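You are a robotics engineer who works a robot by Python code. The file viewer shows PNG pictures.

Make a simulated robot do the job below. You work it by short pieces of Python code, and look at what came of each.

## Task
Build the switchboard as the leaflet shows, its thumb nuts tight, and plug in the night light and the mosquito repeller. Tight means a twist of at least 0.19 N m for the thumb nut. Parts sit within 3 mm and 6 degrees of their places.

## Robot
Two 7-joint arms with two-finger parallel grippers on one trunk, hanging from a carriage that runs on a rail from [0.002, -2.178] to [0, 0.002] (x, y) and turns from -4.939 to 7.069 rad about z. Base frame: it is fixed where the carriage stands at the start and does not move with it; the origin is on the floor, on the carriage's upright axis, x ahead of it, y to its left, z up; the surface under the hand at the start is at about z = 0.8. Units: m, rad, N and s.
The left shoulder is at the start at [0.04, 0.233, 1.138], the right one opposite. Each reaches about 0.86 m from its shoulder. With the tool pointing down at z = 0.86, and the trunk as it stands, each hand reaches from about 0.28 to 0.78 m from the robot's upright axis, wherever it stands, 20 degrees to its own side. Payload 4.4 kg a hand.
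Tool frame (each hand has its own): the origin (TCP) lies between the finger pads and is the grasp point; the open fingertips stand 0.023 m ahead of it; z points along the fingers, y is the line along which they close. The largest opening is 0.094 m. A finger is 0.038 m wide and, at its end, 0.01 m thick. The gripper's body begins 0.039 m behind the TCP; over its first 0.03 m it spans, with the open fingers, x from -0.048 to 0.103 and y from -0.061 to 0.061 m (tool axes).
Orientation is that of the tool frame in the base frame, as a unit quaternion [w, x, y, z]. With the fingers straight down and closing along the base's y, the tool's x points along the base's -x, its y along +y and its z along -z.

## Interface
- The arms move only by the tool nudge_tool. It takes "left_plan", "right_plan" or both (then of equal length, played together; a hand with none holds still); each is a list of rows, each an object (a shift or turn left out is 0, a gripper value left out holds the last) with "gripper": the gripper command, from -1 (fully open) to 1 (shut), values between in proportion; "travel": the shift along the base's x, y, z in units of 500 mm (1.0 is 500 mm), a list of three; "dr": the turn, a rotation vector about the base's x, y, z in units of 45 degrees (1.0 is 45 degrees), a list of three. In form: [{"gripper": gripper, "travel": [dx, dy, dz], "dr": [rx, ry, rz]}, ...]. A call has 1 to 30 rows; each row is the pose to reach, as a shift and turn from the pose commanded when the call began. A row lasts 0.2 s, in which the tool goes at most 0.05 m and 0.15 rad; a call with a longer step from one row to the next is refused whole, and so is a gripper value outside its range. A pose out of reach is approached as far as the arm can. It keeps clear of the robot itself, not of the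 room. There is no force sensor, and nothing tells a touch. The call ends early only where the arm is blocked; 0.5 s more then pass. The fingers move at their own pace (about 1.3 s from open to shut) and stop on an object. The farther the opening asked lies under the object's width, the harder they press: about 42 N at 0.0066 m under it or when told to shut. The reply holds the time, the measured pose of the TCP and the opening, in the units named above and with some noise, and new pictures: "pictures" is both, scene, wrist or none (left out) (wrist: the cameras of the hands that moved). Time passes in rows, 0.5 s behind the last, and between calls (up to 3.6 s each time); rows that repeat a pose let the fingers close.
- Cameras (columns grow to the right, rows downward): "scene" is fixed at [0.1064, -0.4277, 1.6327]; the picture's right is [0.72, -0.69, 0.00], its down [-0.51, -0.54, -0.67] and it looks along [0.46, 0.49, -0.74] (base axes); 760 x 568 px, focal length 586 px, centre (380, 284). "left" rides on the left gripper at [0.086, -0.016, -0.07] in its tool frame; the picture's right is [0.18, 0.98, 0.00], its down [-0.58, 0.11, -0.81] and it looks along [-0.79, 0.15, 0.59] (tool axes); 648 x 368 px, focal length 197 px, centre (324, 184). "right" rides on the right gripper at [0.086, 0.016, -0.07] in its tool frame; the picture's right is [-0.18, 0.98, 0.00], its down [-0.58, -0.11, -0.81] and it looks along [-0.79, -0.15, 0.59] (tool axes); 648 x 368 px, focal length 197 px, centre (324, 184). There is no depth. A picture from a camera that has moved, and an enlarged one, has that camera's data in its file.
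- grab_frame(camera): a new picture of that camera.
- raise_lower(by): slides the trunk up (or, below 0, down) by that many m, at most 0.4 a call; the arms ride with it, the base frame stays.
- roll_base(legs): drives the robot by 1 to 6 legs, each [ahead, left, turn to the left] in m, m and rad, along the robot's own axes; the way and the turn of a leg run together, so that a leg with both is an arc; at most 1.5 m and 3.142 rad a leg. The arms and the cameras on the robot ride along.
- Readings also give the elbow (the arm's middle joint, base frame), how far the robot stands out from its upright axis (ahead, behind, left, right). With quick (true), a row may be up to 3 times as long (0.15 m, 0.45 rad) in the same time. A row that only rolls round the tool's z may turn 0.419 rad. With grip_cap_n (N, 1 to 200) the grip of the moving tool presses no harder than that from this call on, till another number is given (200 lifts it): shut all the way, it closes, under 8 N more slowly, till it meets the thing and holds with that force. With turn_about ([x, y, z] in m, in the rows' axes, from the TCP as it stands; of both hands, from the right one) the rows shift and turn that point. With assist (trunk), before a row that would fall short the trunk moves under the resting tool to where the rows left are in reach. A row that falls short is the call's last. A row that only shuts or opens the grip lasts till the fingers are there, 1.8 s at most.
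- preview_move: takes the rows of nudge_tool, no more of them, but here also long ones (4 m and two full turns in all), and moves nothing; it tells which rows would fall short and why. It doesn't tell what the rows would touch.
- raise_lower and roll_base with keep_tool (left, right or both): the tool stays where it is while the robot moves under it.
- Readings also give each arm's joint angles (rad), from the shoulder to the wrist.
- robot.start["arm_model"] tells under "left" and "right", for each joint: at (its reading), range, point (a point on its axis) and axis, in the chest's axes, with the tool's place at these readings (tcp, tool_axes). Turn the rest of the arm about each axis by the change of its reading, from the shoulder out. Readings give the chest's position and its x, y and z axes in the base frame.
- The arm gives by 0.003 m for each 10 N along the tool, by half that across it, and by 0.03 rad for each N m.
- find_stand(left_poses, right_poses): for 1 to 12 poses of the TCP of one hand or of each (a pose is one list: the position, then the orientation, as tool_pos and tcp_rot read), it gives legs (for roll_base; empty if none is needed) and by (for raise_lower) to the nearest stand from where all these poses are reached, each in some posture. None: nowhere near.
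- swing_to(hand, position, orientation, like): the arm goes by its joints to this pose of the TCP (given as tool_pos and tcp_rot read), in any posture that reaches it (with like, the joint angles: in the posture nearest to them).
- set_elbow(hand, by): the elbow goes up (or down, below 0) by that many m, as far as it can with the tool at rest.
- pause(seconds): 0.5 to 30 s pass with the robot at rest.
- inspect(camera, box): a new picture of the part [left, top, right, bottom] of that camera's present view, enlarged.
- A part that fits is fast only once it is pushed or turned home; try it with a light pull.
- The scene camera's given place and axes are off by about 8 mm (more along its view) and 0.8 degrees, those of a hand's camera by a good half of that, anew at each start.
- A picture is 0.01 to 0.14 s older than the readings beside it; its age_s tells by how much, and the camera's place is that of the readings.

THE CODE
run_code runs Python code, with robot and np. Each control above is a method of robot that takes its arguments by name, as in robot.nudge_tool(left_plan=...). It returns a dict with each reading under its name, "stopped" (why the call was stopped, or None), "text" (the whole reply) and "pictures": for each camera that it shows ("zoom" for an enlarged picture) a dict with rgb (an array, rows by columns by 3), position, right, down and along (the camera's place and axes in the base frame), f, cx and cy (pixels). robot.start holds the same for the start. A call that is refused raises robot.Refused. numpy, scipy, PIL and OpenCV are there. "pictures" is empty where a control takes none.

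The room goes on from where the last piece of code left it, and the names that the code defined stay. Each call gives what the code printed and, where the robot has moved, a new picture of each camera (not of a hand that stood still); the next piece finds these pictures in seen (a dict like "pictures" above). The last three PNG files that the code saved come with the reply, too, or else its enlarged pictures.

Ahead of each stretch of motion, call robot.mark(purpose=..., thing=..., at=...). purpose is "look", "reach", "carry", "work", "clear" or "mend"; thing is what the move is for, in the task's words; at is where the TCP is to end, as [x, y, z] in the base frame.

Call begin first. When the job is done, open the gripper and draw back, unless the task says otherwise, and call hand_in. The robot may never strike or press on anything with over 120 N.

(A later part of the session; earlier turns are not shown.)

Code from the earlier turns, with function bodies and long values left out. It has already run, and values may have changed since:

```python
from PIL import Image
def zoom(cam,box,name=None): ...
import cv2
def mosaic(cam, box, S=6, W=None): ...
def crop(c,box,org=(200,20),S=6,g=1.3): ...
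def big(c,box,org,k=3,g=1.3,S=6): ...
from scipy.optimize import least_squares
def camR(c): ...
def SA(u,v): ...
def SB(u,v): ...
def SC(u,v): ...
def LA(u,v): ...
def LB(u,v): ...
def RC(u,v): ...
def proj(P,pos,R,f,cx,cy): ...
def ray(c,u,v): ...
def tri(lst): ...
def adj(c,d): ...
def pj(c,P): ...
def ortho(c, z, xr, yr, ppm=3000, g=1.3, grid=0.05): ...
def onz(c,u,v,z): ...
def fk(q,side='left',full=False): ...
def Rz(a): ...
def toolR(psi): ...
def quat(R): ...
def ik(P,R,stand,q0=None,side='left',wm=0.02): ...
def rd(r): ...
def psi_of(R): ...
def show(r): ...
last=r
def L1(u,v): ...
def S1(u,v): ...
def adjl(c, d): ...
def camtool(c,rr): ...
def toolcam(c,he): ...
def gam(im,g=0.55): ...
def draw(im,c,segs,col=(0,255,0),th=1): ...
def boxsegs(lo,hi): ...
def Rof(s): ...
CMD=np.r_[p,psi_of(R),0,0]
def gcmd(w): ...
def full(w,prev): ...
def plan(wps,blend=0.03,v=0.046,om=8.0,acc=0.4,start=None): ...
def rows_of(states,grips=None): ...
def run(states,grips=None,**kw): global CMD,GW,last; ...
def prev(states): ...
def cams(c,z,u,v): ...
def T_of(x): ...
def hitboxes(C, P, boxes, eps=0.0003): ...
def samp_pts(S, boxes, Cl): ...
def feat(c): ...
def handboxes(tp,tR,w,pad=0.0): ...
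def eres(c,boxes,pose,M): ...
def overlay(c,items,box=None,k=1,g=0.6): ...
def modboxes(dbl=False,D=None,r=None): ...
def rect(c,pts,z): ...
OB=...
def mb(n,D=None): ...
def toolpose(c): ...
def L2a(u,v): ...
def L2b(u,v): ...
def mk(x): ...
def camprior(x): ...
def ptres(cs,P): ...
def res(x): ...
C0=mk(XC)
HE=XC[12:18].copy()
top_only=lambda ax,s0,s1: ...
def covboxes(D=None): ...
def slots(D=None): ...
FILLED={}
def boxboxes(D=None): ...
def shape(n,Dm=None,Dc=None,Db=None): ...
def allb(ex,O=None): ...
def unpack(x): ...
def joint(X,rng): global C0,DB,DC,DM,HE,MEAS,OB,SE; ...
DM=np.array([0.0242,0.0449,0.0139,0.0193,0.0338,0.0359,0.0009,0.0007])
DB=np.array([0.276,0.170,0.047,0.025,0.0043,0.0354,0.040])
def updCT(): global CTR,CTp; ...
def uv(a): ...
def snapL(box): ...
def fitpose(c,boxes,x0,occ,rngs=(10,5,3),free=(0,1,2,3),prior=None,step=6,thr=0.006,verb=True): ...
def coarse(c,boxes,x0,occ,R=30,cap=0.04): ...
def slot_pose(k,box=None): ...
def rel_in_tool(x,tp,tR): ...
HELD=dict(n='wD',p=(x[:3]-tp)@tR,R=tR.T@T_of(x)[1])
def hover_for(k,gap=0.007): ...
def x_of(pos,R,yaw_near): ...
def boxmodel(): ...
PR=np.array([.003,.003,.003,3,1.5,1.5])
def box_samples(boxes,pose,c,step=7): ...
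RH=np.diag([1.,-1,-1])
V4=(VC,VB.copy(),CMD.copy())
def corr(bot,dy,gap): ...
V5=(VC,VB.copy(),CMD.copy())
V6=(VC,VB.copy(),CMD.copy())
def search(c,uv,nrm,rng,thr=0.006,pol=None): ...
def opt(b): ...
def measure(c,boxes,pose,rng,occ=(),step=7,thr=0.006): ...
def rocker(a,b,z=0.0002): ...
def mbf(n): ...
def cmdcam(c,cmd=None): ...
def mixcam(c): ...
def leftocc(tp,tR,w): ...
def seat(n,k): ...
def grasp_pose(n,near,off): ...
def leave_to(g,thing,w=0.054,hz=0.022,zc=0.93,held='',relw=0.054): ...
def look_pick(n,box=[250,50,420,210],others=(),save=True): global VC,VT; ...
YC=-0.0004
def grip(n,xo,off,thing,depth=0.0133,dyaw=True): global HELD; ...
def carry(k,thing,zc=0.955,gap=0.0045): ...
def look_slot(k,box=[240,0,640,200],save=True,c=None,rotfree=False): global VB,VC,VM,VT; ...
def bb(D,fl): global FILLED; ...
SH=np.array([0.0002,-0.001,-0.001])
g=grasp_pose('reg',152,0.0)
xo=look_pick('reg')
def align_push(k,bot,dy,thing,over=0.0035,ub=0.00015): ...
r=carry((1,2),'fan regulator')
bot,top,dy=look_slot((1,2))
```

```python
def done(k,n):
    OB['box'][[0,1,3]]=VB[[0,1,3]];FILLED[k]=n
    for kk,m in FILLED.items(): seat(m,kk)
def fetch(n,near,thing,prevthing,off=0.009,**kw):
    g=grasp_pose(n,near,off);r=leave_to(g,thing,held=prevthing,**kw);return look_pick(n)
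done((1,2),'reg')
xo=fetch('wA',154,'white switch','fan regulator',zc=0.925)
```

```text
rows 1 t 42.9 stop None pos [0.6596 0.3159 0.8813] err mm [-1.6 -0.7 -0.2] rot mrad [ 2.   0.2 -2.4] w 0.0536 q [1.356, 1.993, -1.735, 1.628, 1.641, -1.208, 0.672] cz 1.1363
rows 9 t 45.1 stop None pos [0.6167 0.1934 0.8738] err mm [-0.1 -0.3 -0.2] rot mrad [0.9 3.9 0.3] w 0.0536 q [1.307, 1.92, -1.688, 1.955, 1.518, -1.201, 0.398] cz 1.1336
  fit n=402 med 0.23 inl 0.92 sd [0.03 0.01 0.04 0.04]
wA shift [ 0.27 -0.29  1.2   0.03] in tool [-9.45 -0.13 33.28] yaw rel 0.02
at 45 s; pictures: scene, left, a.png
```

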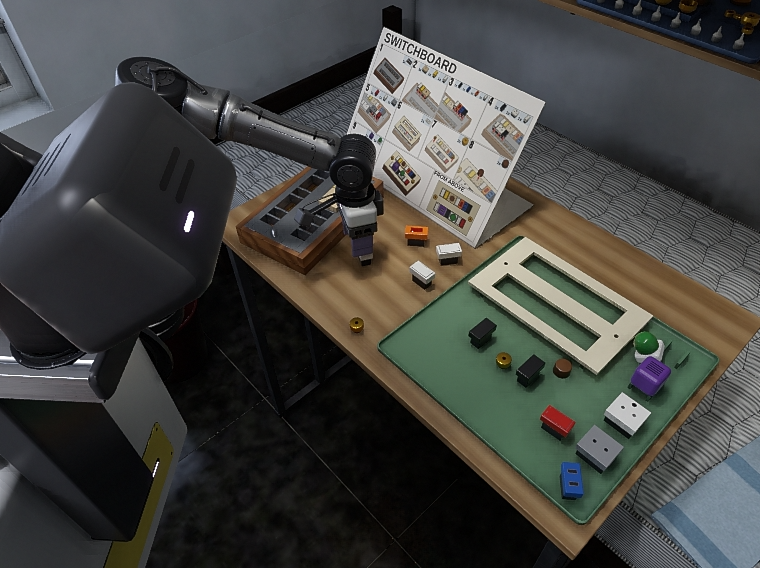

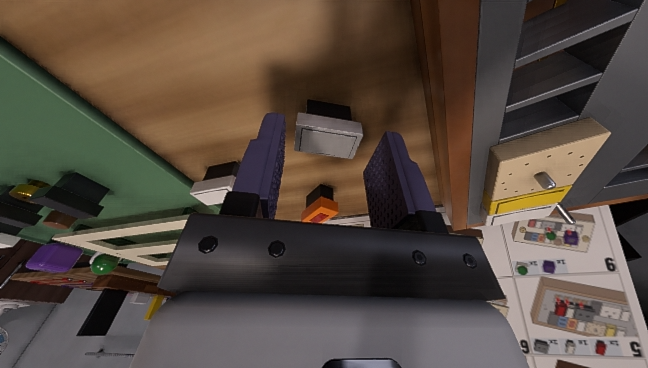

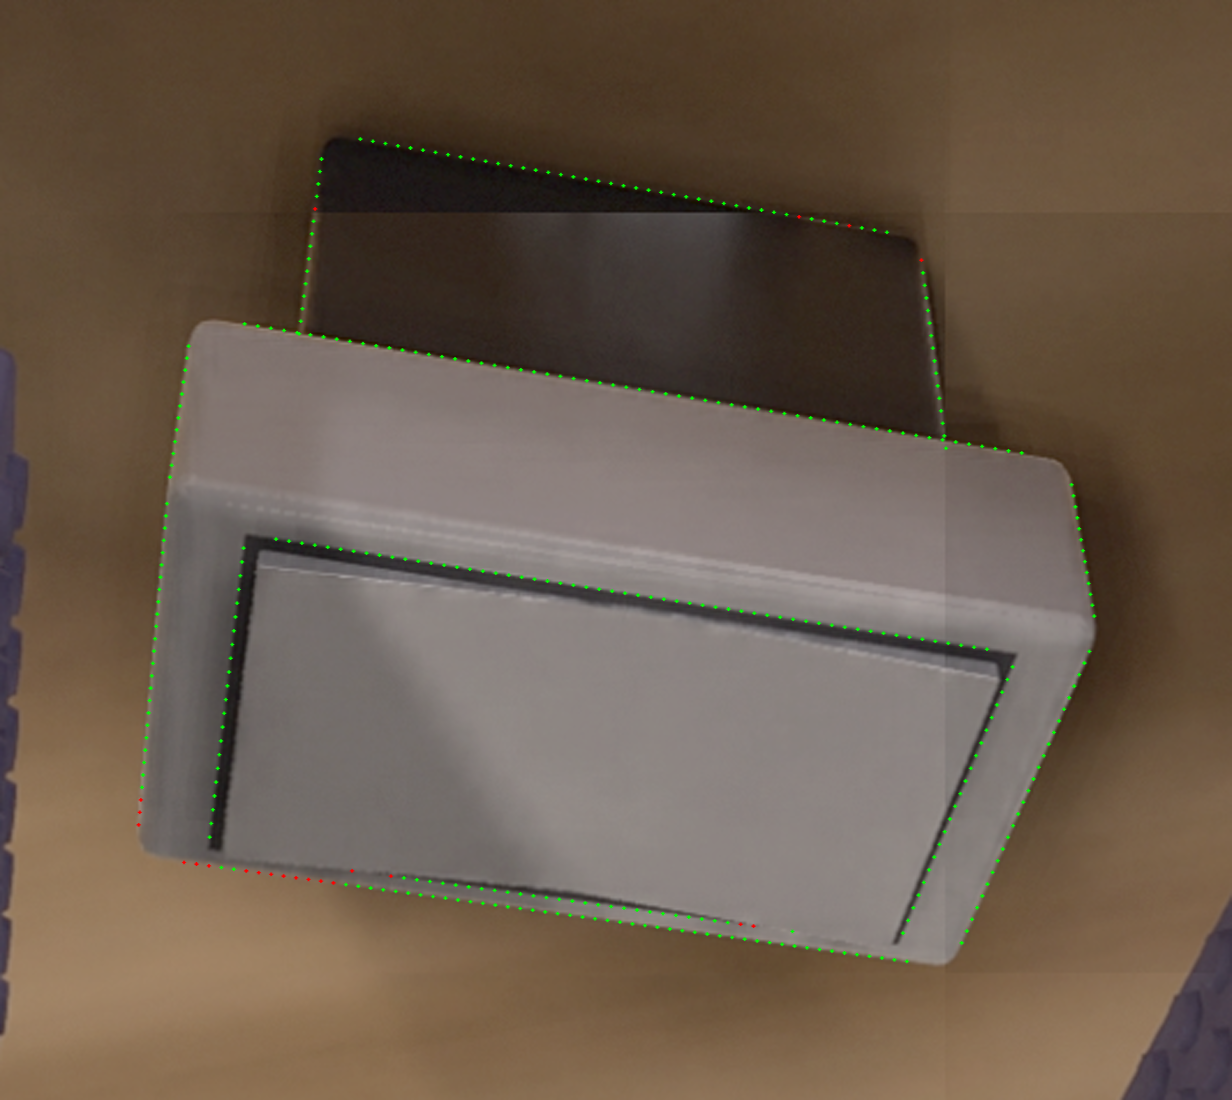

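```python
def take(n,xo,k,thing,off=0.009,**kw):
    r=grip(n,xo,off,thing)
    assert 0.042<r['left_width']<0.0455
    r=carry(k,thing,**kw);return look_slot(k)
bot,top,dy=take('wA',xo,(1,3),'white switch',zc=0.948)
```

```text
rows 5 t 47.2 stop None pos [0.6167 0.1944 0.8548] err mm [-0.5  0.6  0.8] rot mrad [1.4 5.8 4.3] w 0.0438 q [1.286, 1.897, -1.728, 1.934, 1.504, -1.143, 0.403] cz 1.1336
rows 10 t 49.6 stop None pos [0.6152 0.3063 0.9051] err mm [-0.3  0.7 -0.1] rot mrad [-2.  -0.2 -0.2] w 0.0438 q [1.346, 2.112, -1.677, 1.826, 1.609, -1.253, 0.754] cz 1.1359
  fit n=385 med 0.40 inl 0.87 sd [0.03 0.02 0.04]
  fit n=1333 med 0.38 inl 0.77 sd [0.01 0.01 0.02 0.01 0.02 0.02]
box [  0.6276   0.3486   0.852  193.6694  -0.2304  -0.045 ] moved [ 0.53 -0.57  0.43 -0.01]
held in tool [-8.4  -0.43 14.04] was [-9.  -0.4 13.3]
bottom off mm [ 0.92 -0.59  3.18] top off [ 0.96 -0.47 39.08] yaw off 0.00
at 50 s; pictures: scene, left, a.png
```

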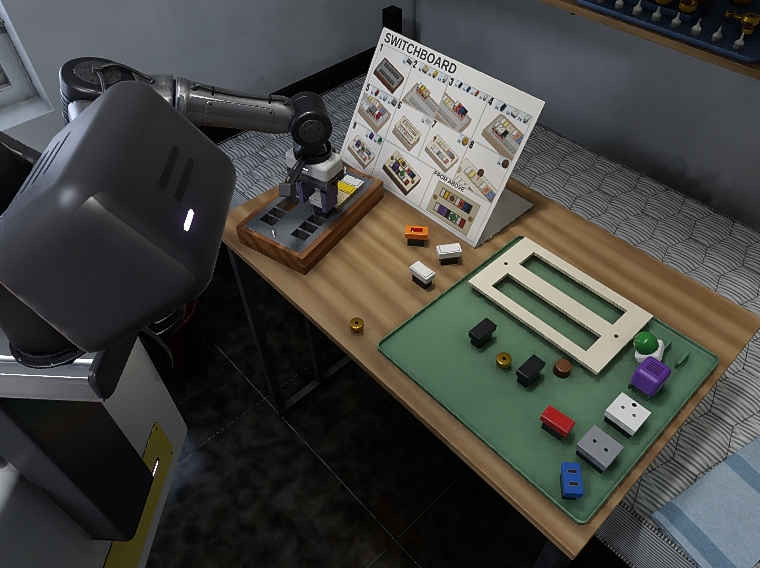

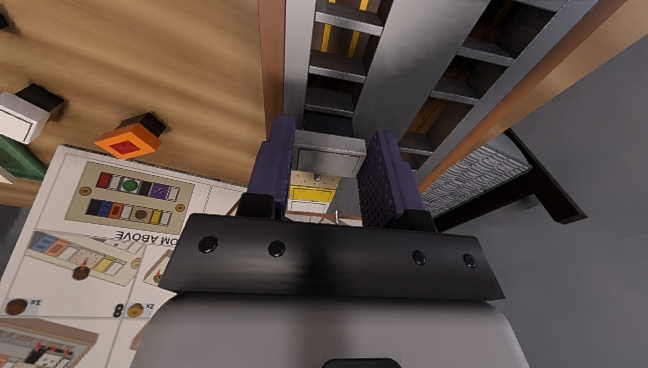

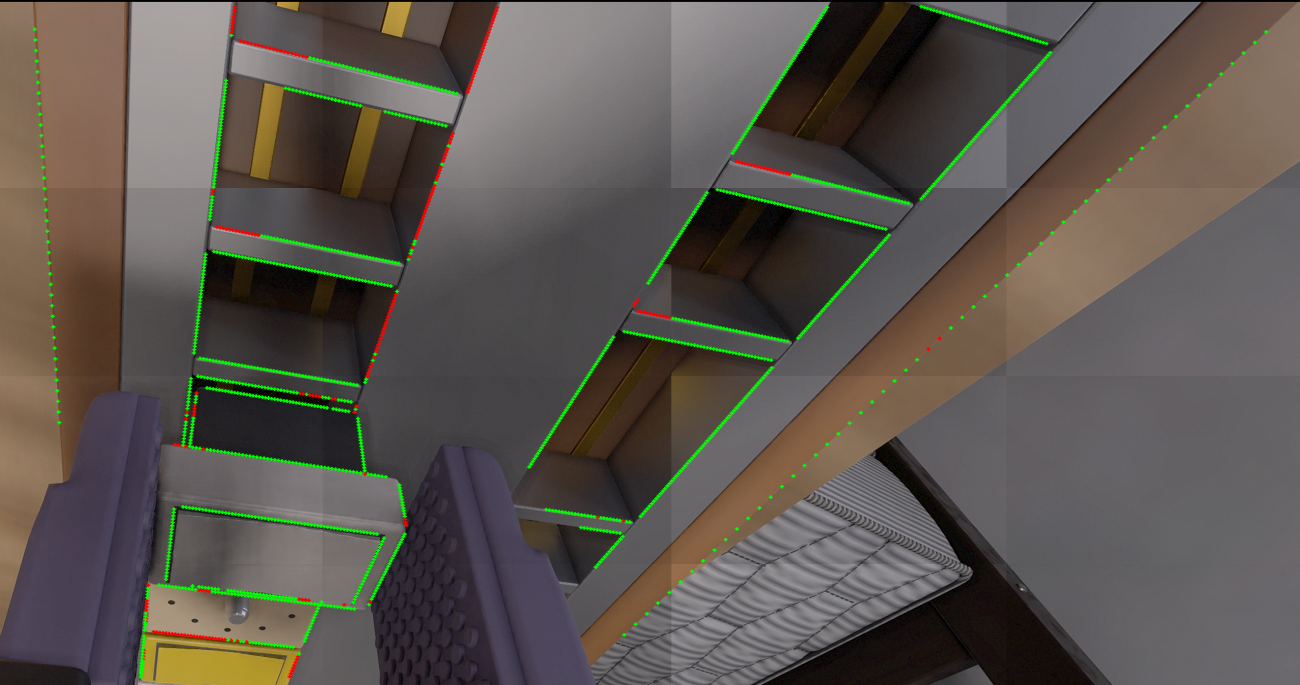

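```python
top=align_push((1,3),bot,dy,'white switch')
```

```text
rows 2 t 50.2 stop None pos [0.6168 0.3056 0.9049] err mm [0.4 0.4 0.8] rot mrad [-2.  -0.2 -0.2] w 0.0438 q [1.346, 2.107, -1.679, 1.824, 1.609, -1.25, 0.754] cz 1.1359
  fit n=386 med 0.40 inl 0.88 sd [0.03 0.02 0.04]
  fit n=1340 med 0.34 inl 0.76 sd [0.01 0.01 0.02 0.01 0.01 0.02]
box [  0.6275   0.3491   0.8518 193.6809  -0.1724  -0.0197] moved [ 0.51 -0.04  0.29 -0.  ]
held in tool [-8.41 -0.43 14.05] was [-9.  -0.4 13.3]
bottom off mm [0.25 0.51 2.16] top off [ 0.3   0.59 38.06] yaw off -0.08
rows 12 t 52.7 stop None pos [0.6169 0.3063 0.8815] err mm [ 0.5  0.7 -0.9] rot mrad [-2.2  1.7 -0.2] w 0.0438 q [1.379, 2.086, -1.766, 1.805, 1.583, -1.197, 0.756] cz 1.1364
  fit n=314 med 0.43 inl 0.75 sd [0.04 0.02 0.04]
  fit n=1330 med 0.35 inl 0.77 sd [0.   0.01 0.02 0.01 0.01 0.01]
box [  0.6274   0.349    0.8541 193.698   -0.1092   0.034 ] moved [ 0.33 -0.18  2.59  0.02]
held in tool [-8.37 -0.42 14.  ] was [-9.  -0.4 13.3]
bottom off mm [  0.09   0.03 -21.71] top off [ 0.11  0.04 14.19] yaw off -0.06
at 53 s; pictures: scene, left, a.png
```

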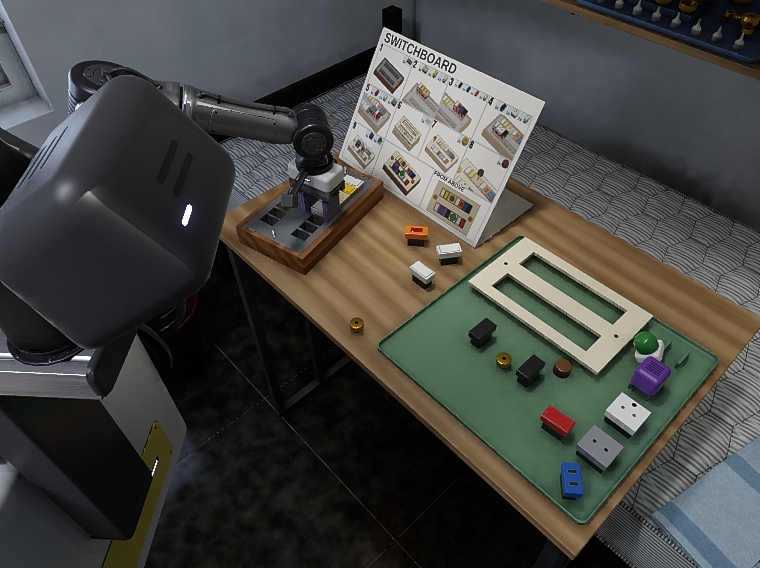

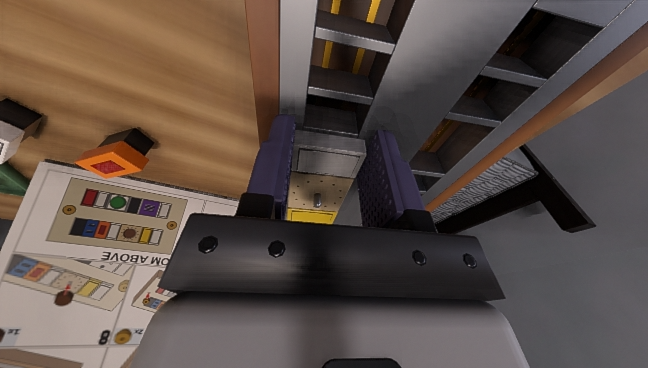

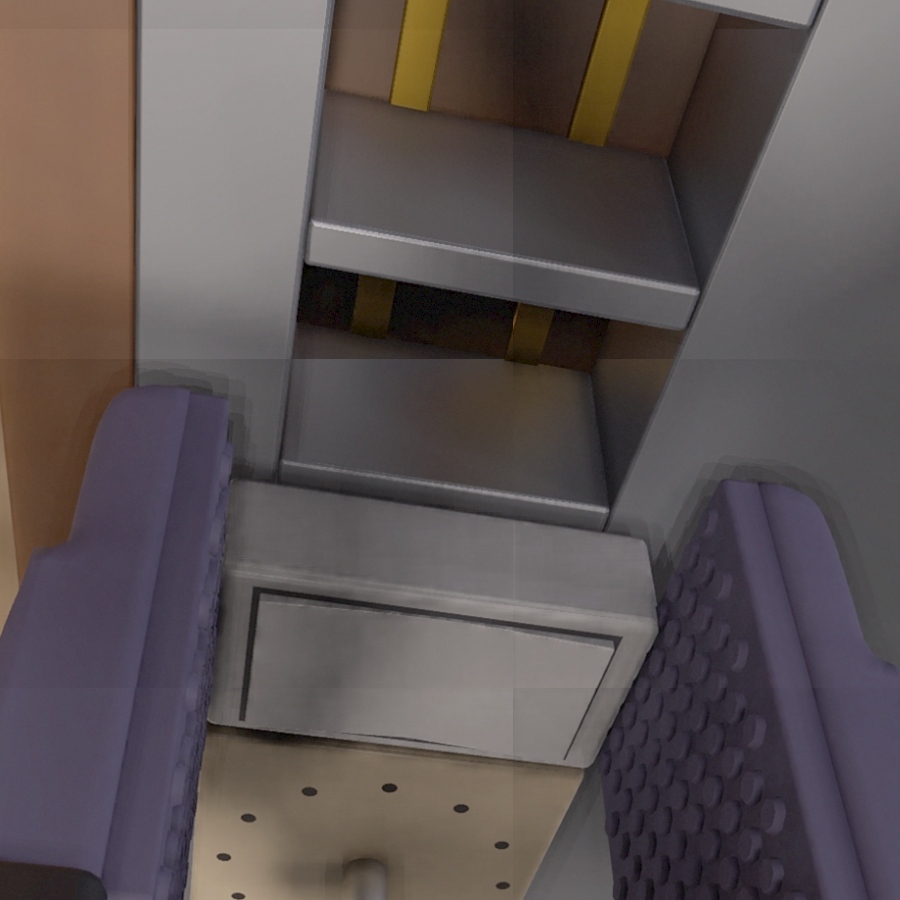

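```python
d=ray(C0['S'],(546-200)*6,(102-20)*6);top_=C0['S']['position']+d*(0.06-C0['S']['position'][1])/d[1];print('leaflet top',top_)
assert top_[0]>0.87
done((1,3),'wA')
xo=fetch('orange',220,'orange indicator','white switch',zc=0.925)
```

```text
leaflet top [0.9553 0.06   1.068 ]
rows 1 t 53.5 stop None pos [0.6157 0.3062 0.8836] err mm [-0.7  0.6  1.2] rot mrad [-2.  -0.2 -0.2] w 0.0535 q [1.379, 2.089, -1.761, 1.806, 1.583, -1.201, 0.756] cz 1.1368
rows 9 t 55.7 stop None pos [0.7258 0.1461 0.8748] err mm [ 0.4 -0.1  0.8] rot mrad [ 1.4 -3.8  3.3] w 0.0535 q [1.222, 1.637, -1.517, 1.576, 1.59, -1.276, 1.456] cz 1.1303
  fit n=271 med 0.27 inl 0.92 sd [0.03 0.04 0.06 0.07]
orange shift [ 0.68 -1.21  0.15 -0.04] in tool [-8.6  -1.35 34.39] yaw rel -0.20
at 56 s; pictures: scene, left, a.png
```

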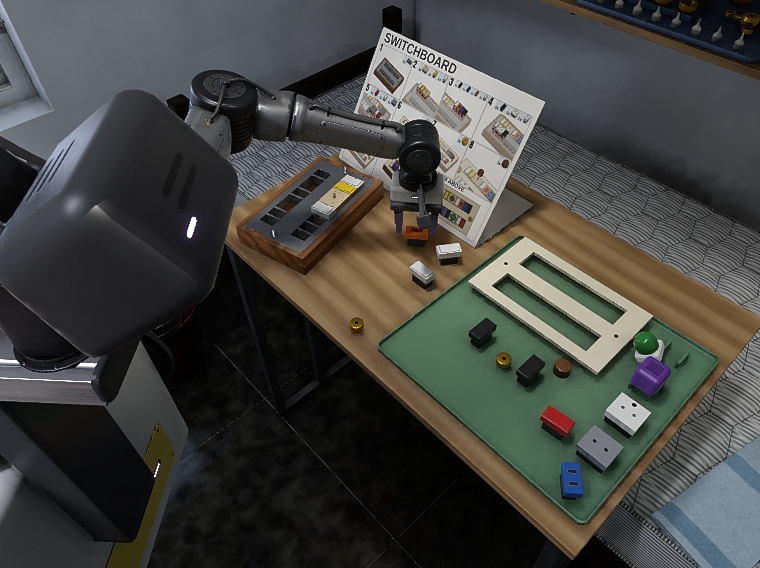

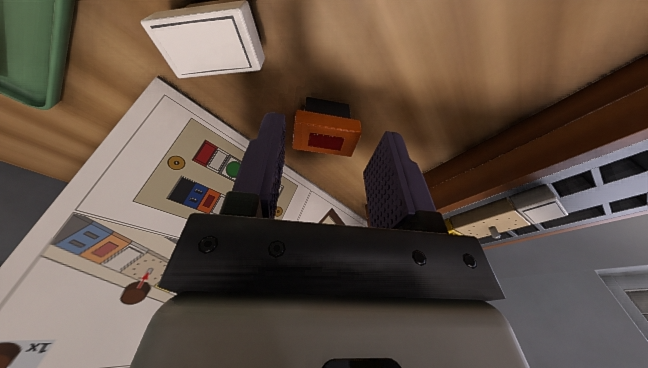

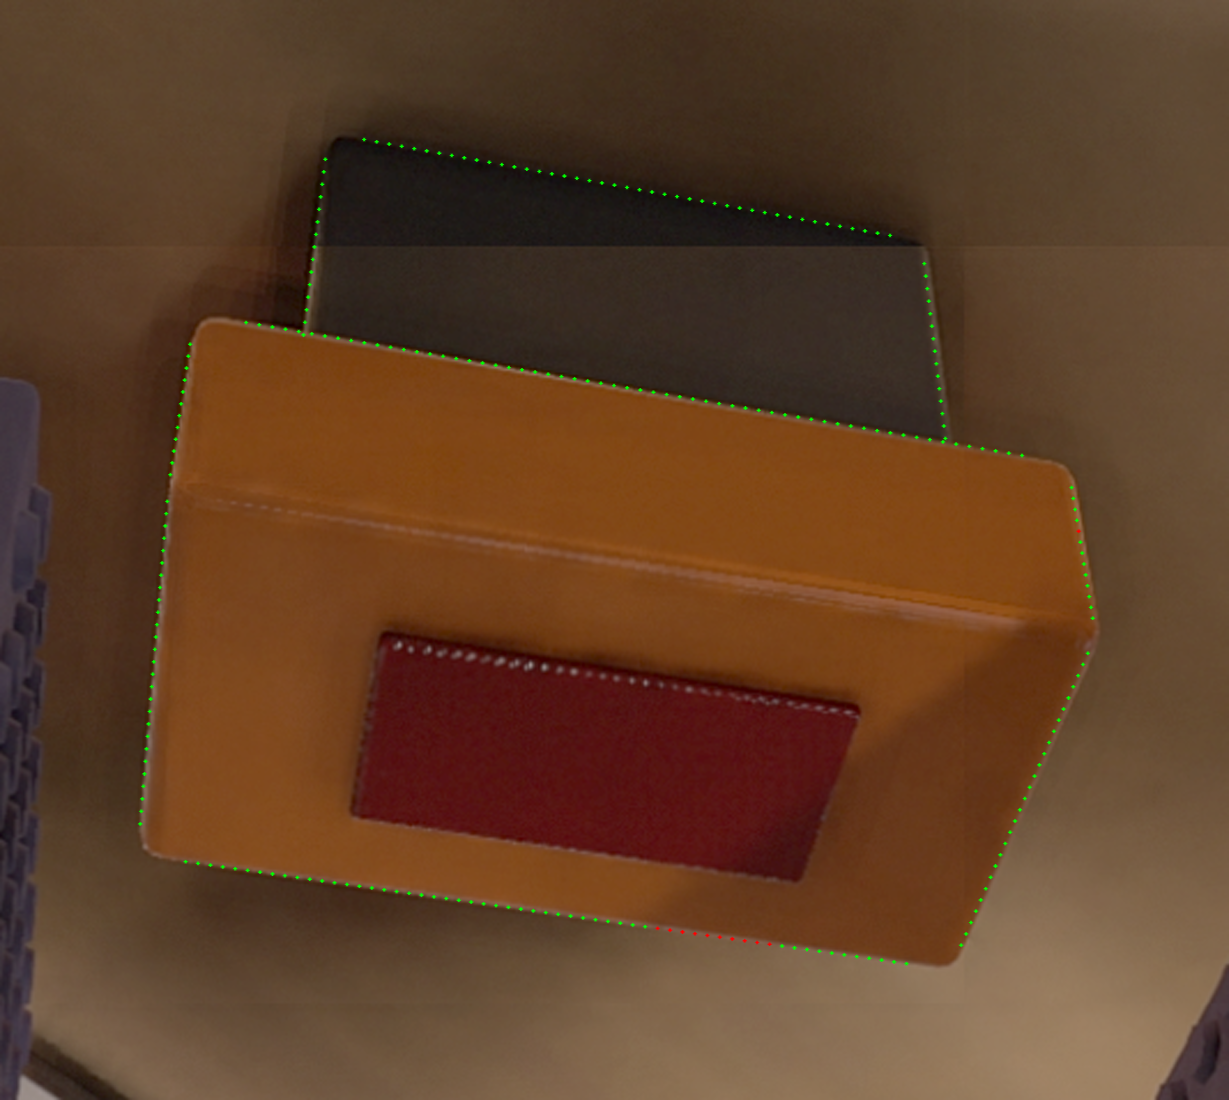

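```python
bot,top,dy=take('orange',xo,(1,4),'orange indicator',zc=0.952)
```

```text
rows 5 t 58.1 stop None pos [0.7253 0.1457 0.8536] err mm [-0.5  0.4  0.7] rot mrad [ 1.4 -3.8 -5.9] w 0.0438 q [1.19, 1.616, -1.541, 1.557, 1.59, -1.22, 1.445] cz 1.1303
rows 10 t 60.5 stop None pos [0.5913 0.2999 0.906 ] err mm [-0.3  0.4  0.7] rot mrad [-2.2  1.7 -0.5] w 0.0438 q [1.412, 2.159, -1.724, 1.915, 1.559, -1.274, 0.803] cz 1.1395
  fit n=245 med 0.40 inl 0.88 sd [0.05 0.04 0.06]
  fit n=1017 med 0.31 inl 0.83 sd [0.01 0.02 0.03 0.01 0.02 0.02]
box [  0.6271   0.3502   0.8522 193.5974  -0.1721   0.0621] moved [-0.23  1.16  0.69 -0.1 ]
held in tool [-9.48 -0.21 13.39] was [-9.  -0.4 13.3]
bottom off mm [-0.45  1.11  3.58] top off [-0.42  1.19 39.48] yaw off 0.02
at 61 s; pictures: scene, left, a.png
```

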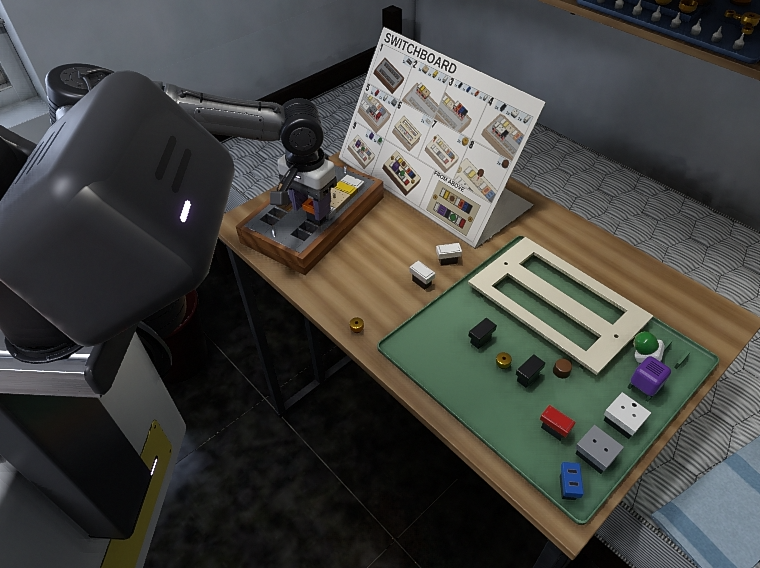

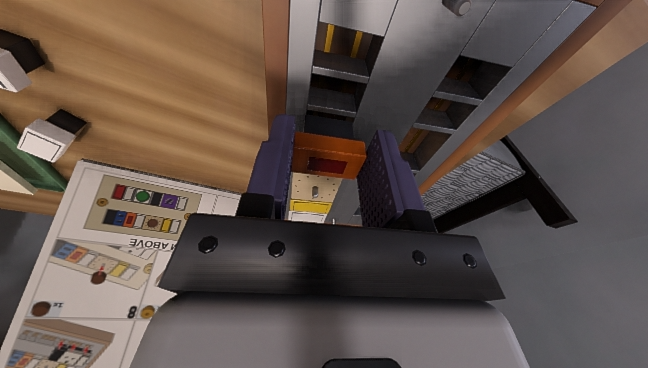

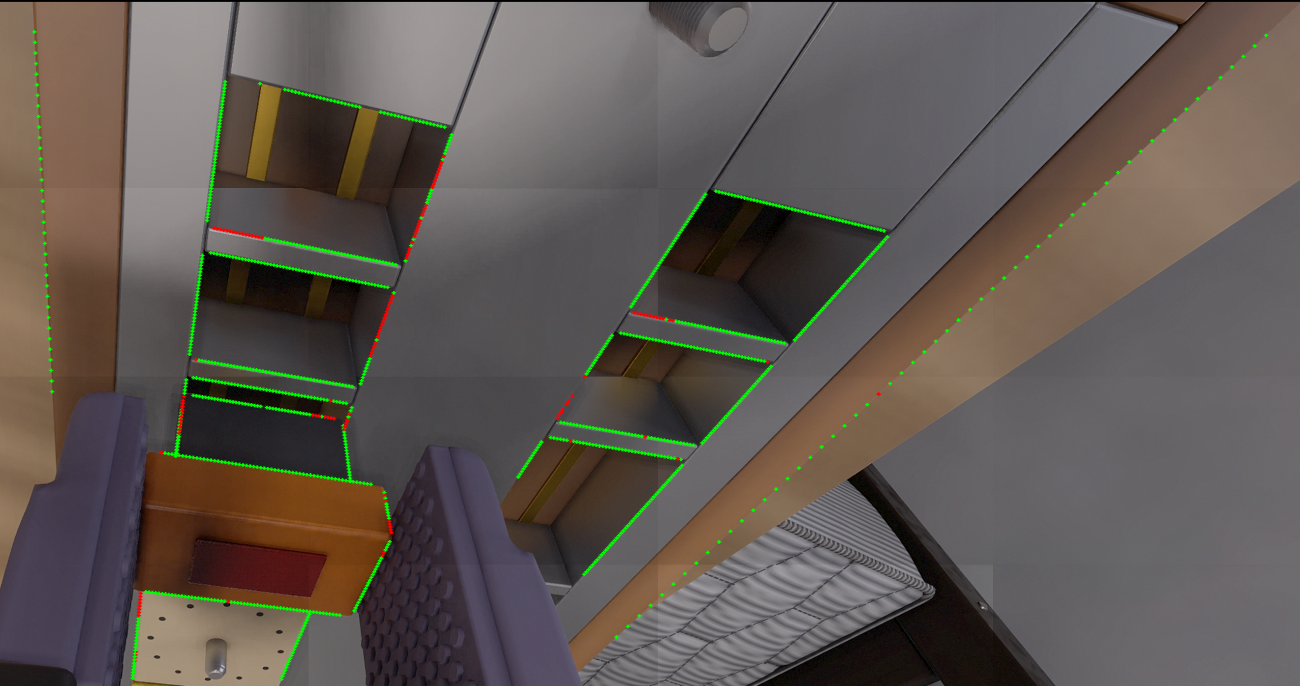

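```python
top=align_push((1,4),bot,dy,'orange indicator',ub=0.0)
```

```text
rows 2 t 61.1 stop None pos [0.5911 0.2991 0.9047] err mm [ 0.2 -1.4  1. ] rot mrad [ 0.   0.  -0.5] w 0.0438 q [1.412, 2.161, -1.728, 1.915, 1.557, -1.271, 0.801] cz 1.1395
  fit n=244 med 0.39 inl 0.86 sd [0.05 0.04 0.06]
  fit n=1008 med 0.30 inl 0.85 sd [0.01 0.02 0.03 0.01 0.02 0.02]
box [  0.6272   0.3501   0.8515 193.5561  -0.2081   0.0364] moved [-0.17  1.05 -0.08 -0.14]
held in tool [-9.49 -0.2  13.41] was [-9.  -0.4 13.3]
bottom off mm [-0.06 -0.15  2.75] top off [-0.01 -0.02 38.65] yaw off 0.10
rows 12 t 63.9 stop None pos [0.5893 0.3007 0.8795] err mm [-1.5  0.3 -2. ] rot mrad [ 2.5 -3.7 -0.5] w 0.0438 q [1.407, 2.142, -1.796, 1.899, 1.536, -1.196, 0.806] cz 1.1393
  fit n=164 med 0.38 inl 0.80 sd [0.08 0.08 0.1 ]
  fit n=1077 med 0.31 inl 0.78 sd [0.01 0.01 0.02 0.01 0.01 0.02]
box [  0.627    0.3494   0.8545 193.5176  -0.0697  -0.0995] moved [-0.35  0.36  2.99 -0.18]
held in tool [-9.86  0.06 13.58] was [-9.  -0.4 13.3]
bottom off mm [ -1.    -1.02 -22.51] top off [-0.85 -0.91 13.39] yaw off 0.15
at 64 s; pictures: scene, left, a.png
```

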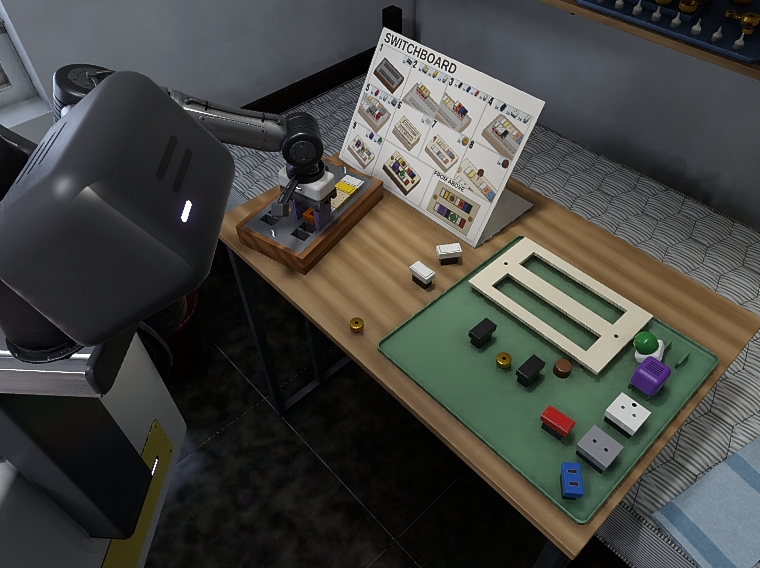

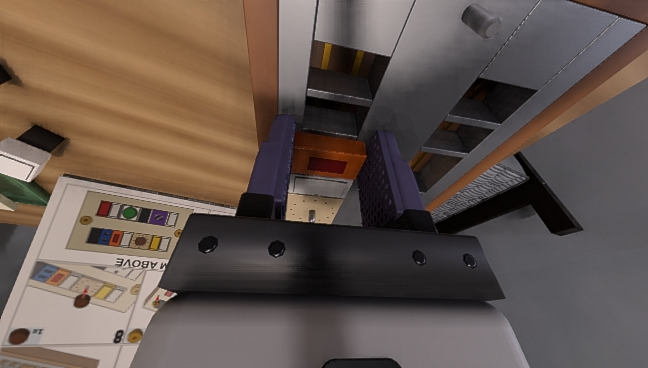

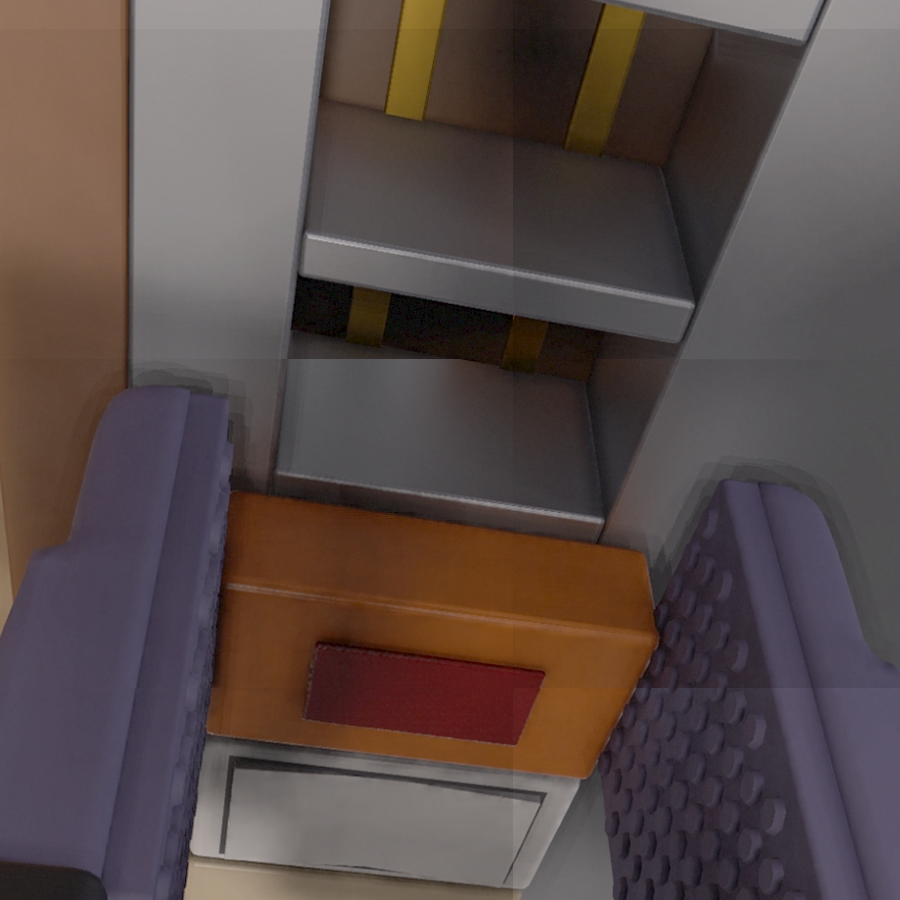

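```python
def fit_held(c,B,p0,Rh,occ,rngs=(5,3,3),ysd=0.00001):
    tp,tR=toolpose(c);p=np.array(p0,float);R=tR@Rh
    for rng in rngs:
        M=measure(c,B,(tp+tR@p,R),rng,occ,6)
        def f(d):
            r=eres(c,B,(tp+tR@(p+d*1e-3),R),M);k=0.2*rng+0.1
            return np.r_[np.sign(r)*np.sqrt(np.log1p((r/k)**2))*k,(p[1]+d[1]*1e-3-YC)/ysd]
        p=p+least_squares(f,np.zeros(3)).x*1e-3
    r=eres(c,B,(tp+tR@p,R),M)/M['w'];print('  held n=%d med %.2f inl %.2f'%(len(r),np.median(abs(r)),np.mean(abs(r)<1)))
    return p,M
YC=-0.00041
for c,n in((VC,'orange'),(V4[0],'b1'),(V5[0],'b1'),(V6[0],'b1')):
    tp,tR=toolpose(c);occ=handboxes(tp,tR,0.0437,-0.0005)
    x0=coarse(c,mb(n),x_of(tp+tR@[-0.008,YC,0.0135],tR@RH,194),occ,R=20);p0=(x0[:3]-tp)@tR;p0[1]=YC
    for o in(occ,occ+leftocc(tp,tR,0.0437)):
        p,M=fit_held(c,mb(n),p0,RH,o,rngs=(7,5,3,3));print(n,p*1e3)
done((1,4),'orange')
xo=fetch('blue',131,'blue module','orange indicator',zc=0.925)
```

```text
held n=197 med 0.63 inl 0.64
orange [-9.7157 -0.4021 13.3768]
  held n=163 med 0.59 inl 0.71
orange [-9.7104 -0.4032 13.3717]
  held n=282 med 0.57 inl 0.74
b1 [-7.2832 -0.4049 13.8458]
  held n=247 med 0.55 inl 0.78
b1 [-7.284  -0.4039 13.8469]
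  held n=284 med 0.58 inl 0.63
b1 [-7.1935 -0.4093 13.8419]
  held n=247 med 0.55 inl 0.65
b1 [-7.1945 -0.4089 13.8433]
  held n=217 med 0.61 inl 0.81
b1 [-7.3701 -0.3962 13.7878]
  held n=184 med 0.58 inl 0.86
b1 [-7.3663 -0.3971 13.784 ]
rows 1 t 64.8 stop None pos [0.5901 0.3005 0.8819] err mm [-0.7  0.1  0.4] rot mrad [ 2.5 -3.7 -0.5] w 0.0537 q [1.405, 2.143, -1.789, 1.904, 1.536, -1.201, 0.81] cz 1.1395
rows 19 t 69.0 stop None pos [ 0.5223 -0.3467  0.8775] err mm [ 0.1  1.5 -0.3] rot mrad [ 1.8 -0.8 -0.9] w 0.0537 q [1.407, 0.599, -1.592, 1.541, 1.44, -1.456, 0.908] cz 1.1349
  fit n=270 med 0.20 inl 0.96 sd [0.04 0.03 0.06 0.07]
blue shift [-0.57 -1.18  0.96 -0.01] in tool [-9.52 -1.24 33.53] yaw rel 0.11
at 69 s; pictures: scene, left, a.png
```

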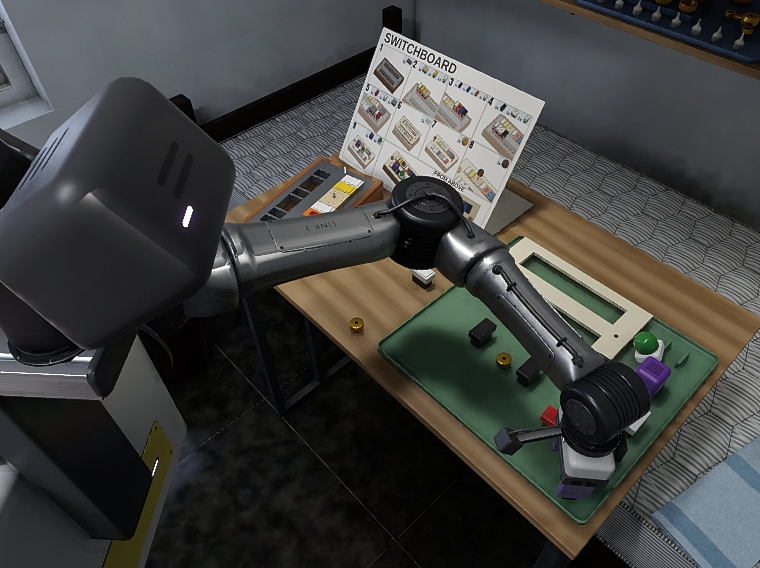

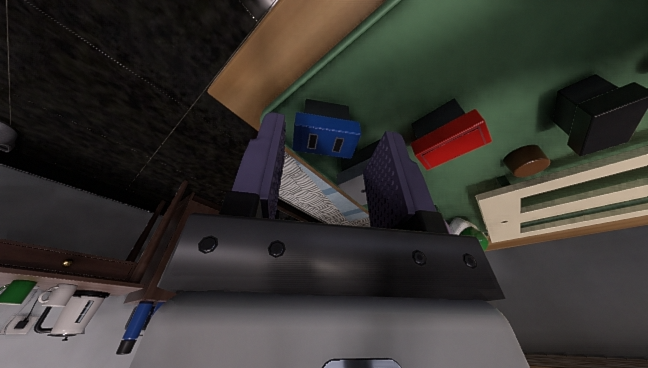

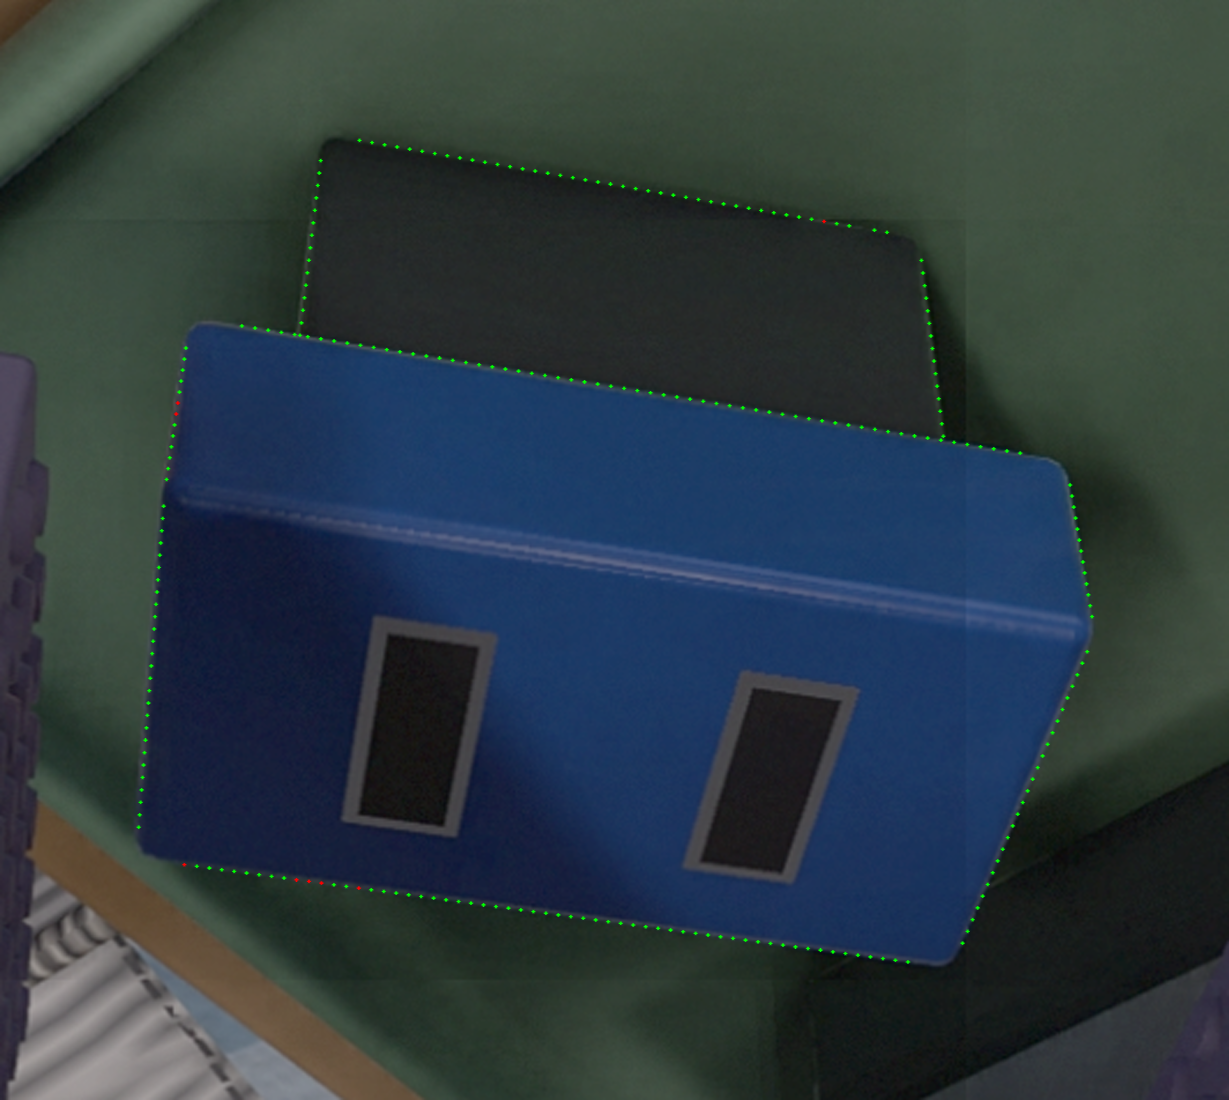

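```python
def look_slot(k,box=[240,0,640,200],save=True,c=None):
    global VC,VB,VM,VT
    if c is None:c=mixcam(snapL(box))
    VC=c;tp,tR=toolpose(c);VT=(tp,tR);w=last['left_width'];occ=handboxes(tp,tR,w,-0.0005);n=HELD['n']
    x0=coarse(c,mbf(n),x_of(tp+tR@HELD['p'],tR@HELD['R'],OB['box'][3]),occ,R=20);p0=(x0[:3]-tp)@tR
    tc=toolcam(c,HE)['position'];p0[1]=YC
    p,M=fit_held(c,mbf(n),p0,HELD['R'],occ+leftocc(tp,tR,w),rngs=(7,5,3,3))
    x=x_of(tp+tR@p,tR@HELD['R'],OB['box'][3])
    occ2=occ+[(*T_of(x),b[0],b[1]) for b in mb(n)];B=boxmodel()
    y,Mb=fitpose(c,B,coarse(c,B,OB['box'],occ2),occ2,rngs=(6,4,3),free=range(6),prior=PR)
    VB,VM=y,x
    pb,Rb=T_of(y);pm,Rm=T_of(x);u,v,w=slots()[k]
    bot=(pm+Rm@[0,0,-DM[5]]-pb)@Rb-[u,v,0];top=(pm-pb)@Rb-[u,v,0];dy=(x[3]-y[3]+90)%180-90
    print('box',y,'moved',np.round((y-OB['box'])[:4]*[1e3,1e3,1e3,1],2))
    print('held in tool',np.round(p*1e3,2),'was',np.round(HELD['p']*1e3,2))
    print('bottom off mm',np.round(bot*1e3,2),'top off',np.round(top*1e3,2),'yaw off %.2f'%dy)
    if save: Image.fromarray(overlay(c,[(mbf(n),T_of(x),M),(B,T_of(y),Mb)],k=None)).save('a.png')
    return bot,top,dy
OB['box'][4:]=[-0.12,0.02]
bot,top,dy=take('blue',xo,(1,5),'blue module',zc=0.955)
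```

```text
rows 5 t 71.2 stop None pos [ 0.5216 -0.3492  0.858 ] err mm [-0.3 -0.1  0.4] rot mrad [ 1.8 -0.8 -2.7] w 0.0438 q [1.375, 0.588, -1.599, 1.522, 1.415, -1.429, 0.904] cz 1.1348
rows 20 t 75.7 stop None pos [0.5665 0.2944 0.905 ] err mm [-0.2  0.2 -0.4] rot mrad [ 0.   0.  -3.3] w 0.0438 q [1.454, 2.222, -1.731, 2.005, 1.529, -1.312, 0.826] cz 1.1331
  held n=245 med 0.64 inl 0.80
  fit n=845 med 0.32 inl 0.88 sd [0.01 0.02 0.03 0.01 0.03 0.02]
box [  0.6274   0.3489   0.8519 193.5123  -0.2421  -0.0348] moved [ 0.36 -0.51  0.36 -0.01]
held in tool [-9.2  -0.41 14.07] was [-9.   -0.41 13.3 ]
bottom off mm [ 0.03 -0.5   3.31] top off [ 0.04 -0.36 39.21] yaw off -0.25
at 76 s; pictures: scene, left, a.png
```

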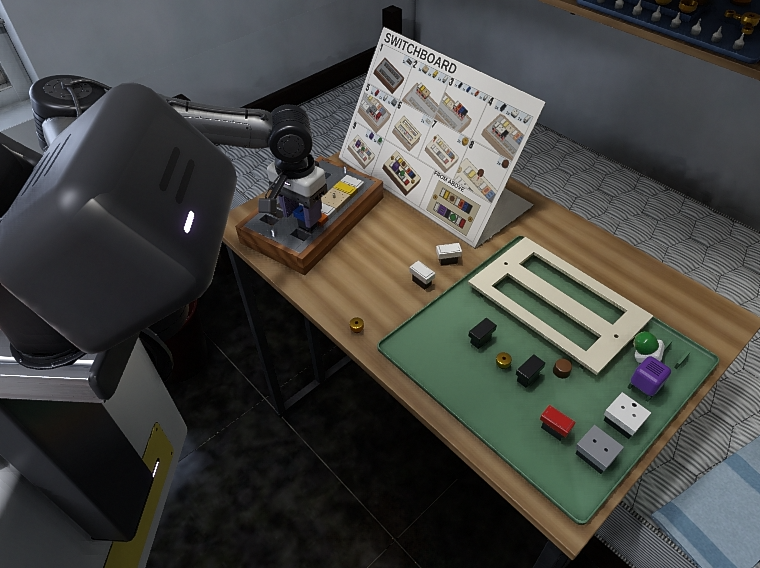

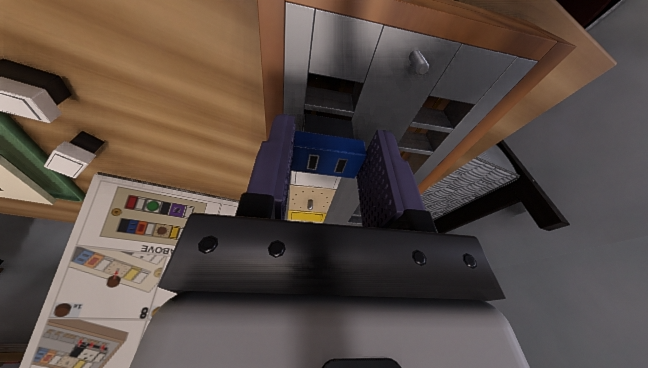

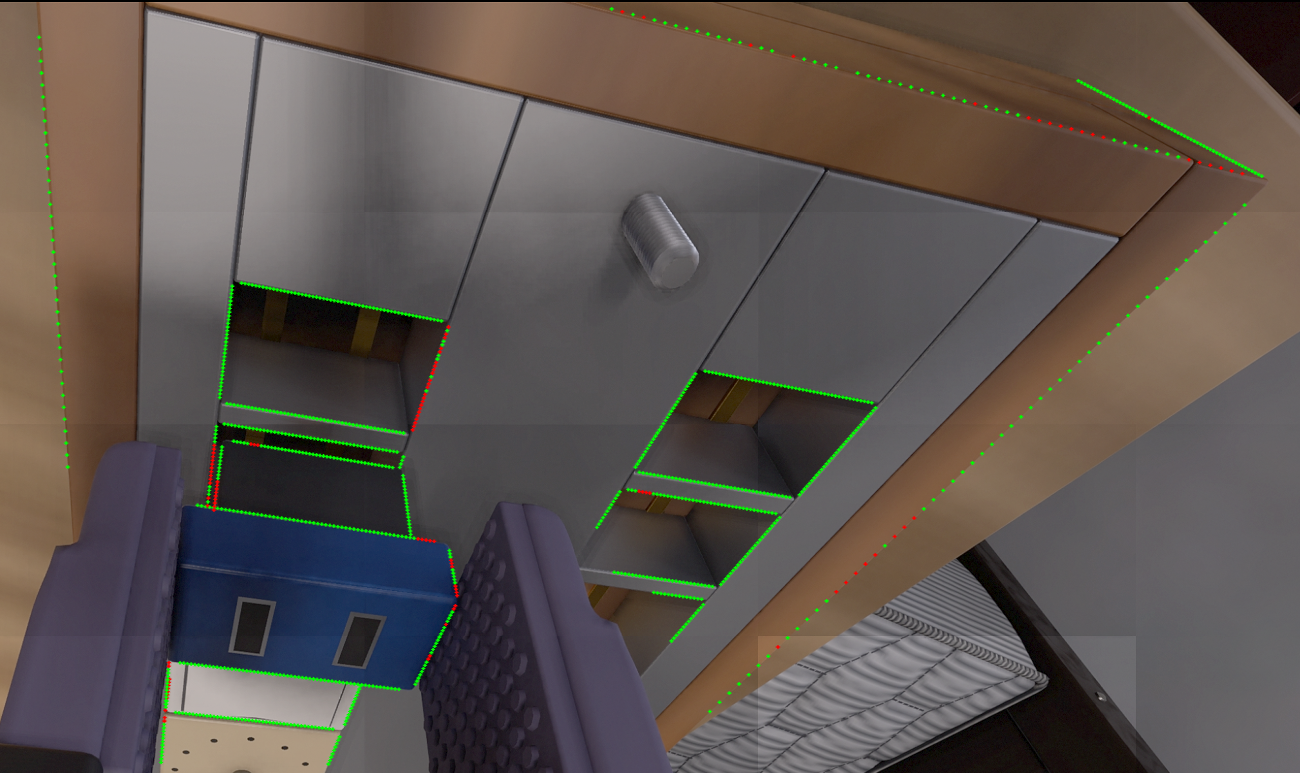

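```python
VSTUD=[(VC,VB.copy())]
top=align_push((1,5),bot,dy,'blue module',ub=0.0)
VSTUD.append((VC,VB.copy()))
```

```text
rows 12 t 78.2 stop None pos [0.5671 0.2943 0.88  ] err mm [ 0.3  0.5 -2.6] rot mrad [ 0.   0.  -3.3] w 0.0438 q [1.45, 2.199, -1.801, 1.988, 1.501, -1.243, 0.836] cz 1.1328
  held n=181 med 0.51 inl 0.74
  fit n=793 med 0.50 inl 0.78 sd [0.01 0.02 0.04 0.01 0.02 0.02]
box [  0.6271   0.3496   0.8543 193.6136  -0.0401   0.0011] moved [0.1  0.21 2.81 0.1 ]
held in tool [-9.03 -0.41 13.73] was [-9.   -0.41 13.3 ]
bottom off mm [  0.13   0.44 -21.44] top off [ 0.16  0.47 14.46] yaw off -0.38
at 78 s; pictures: scene, left, a.png
```

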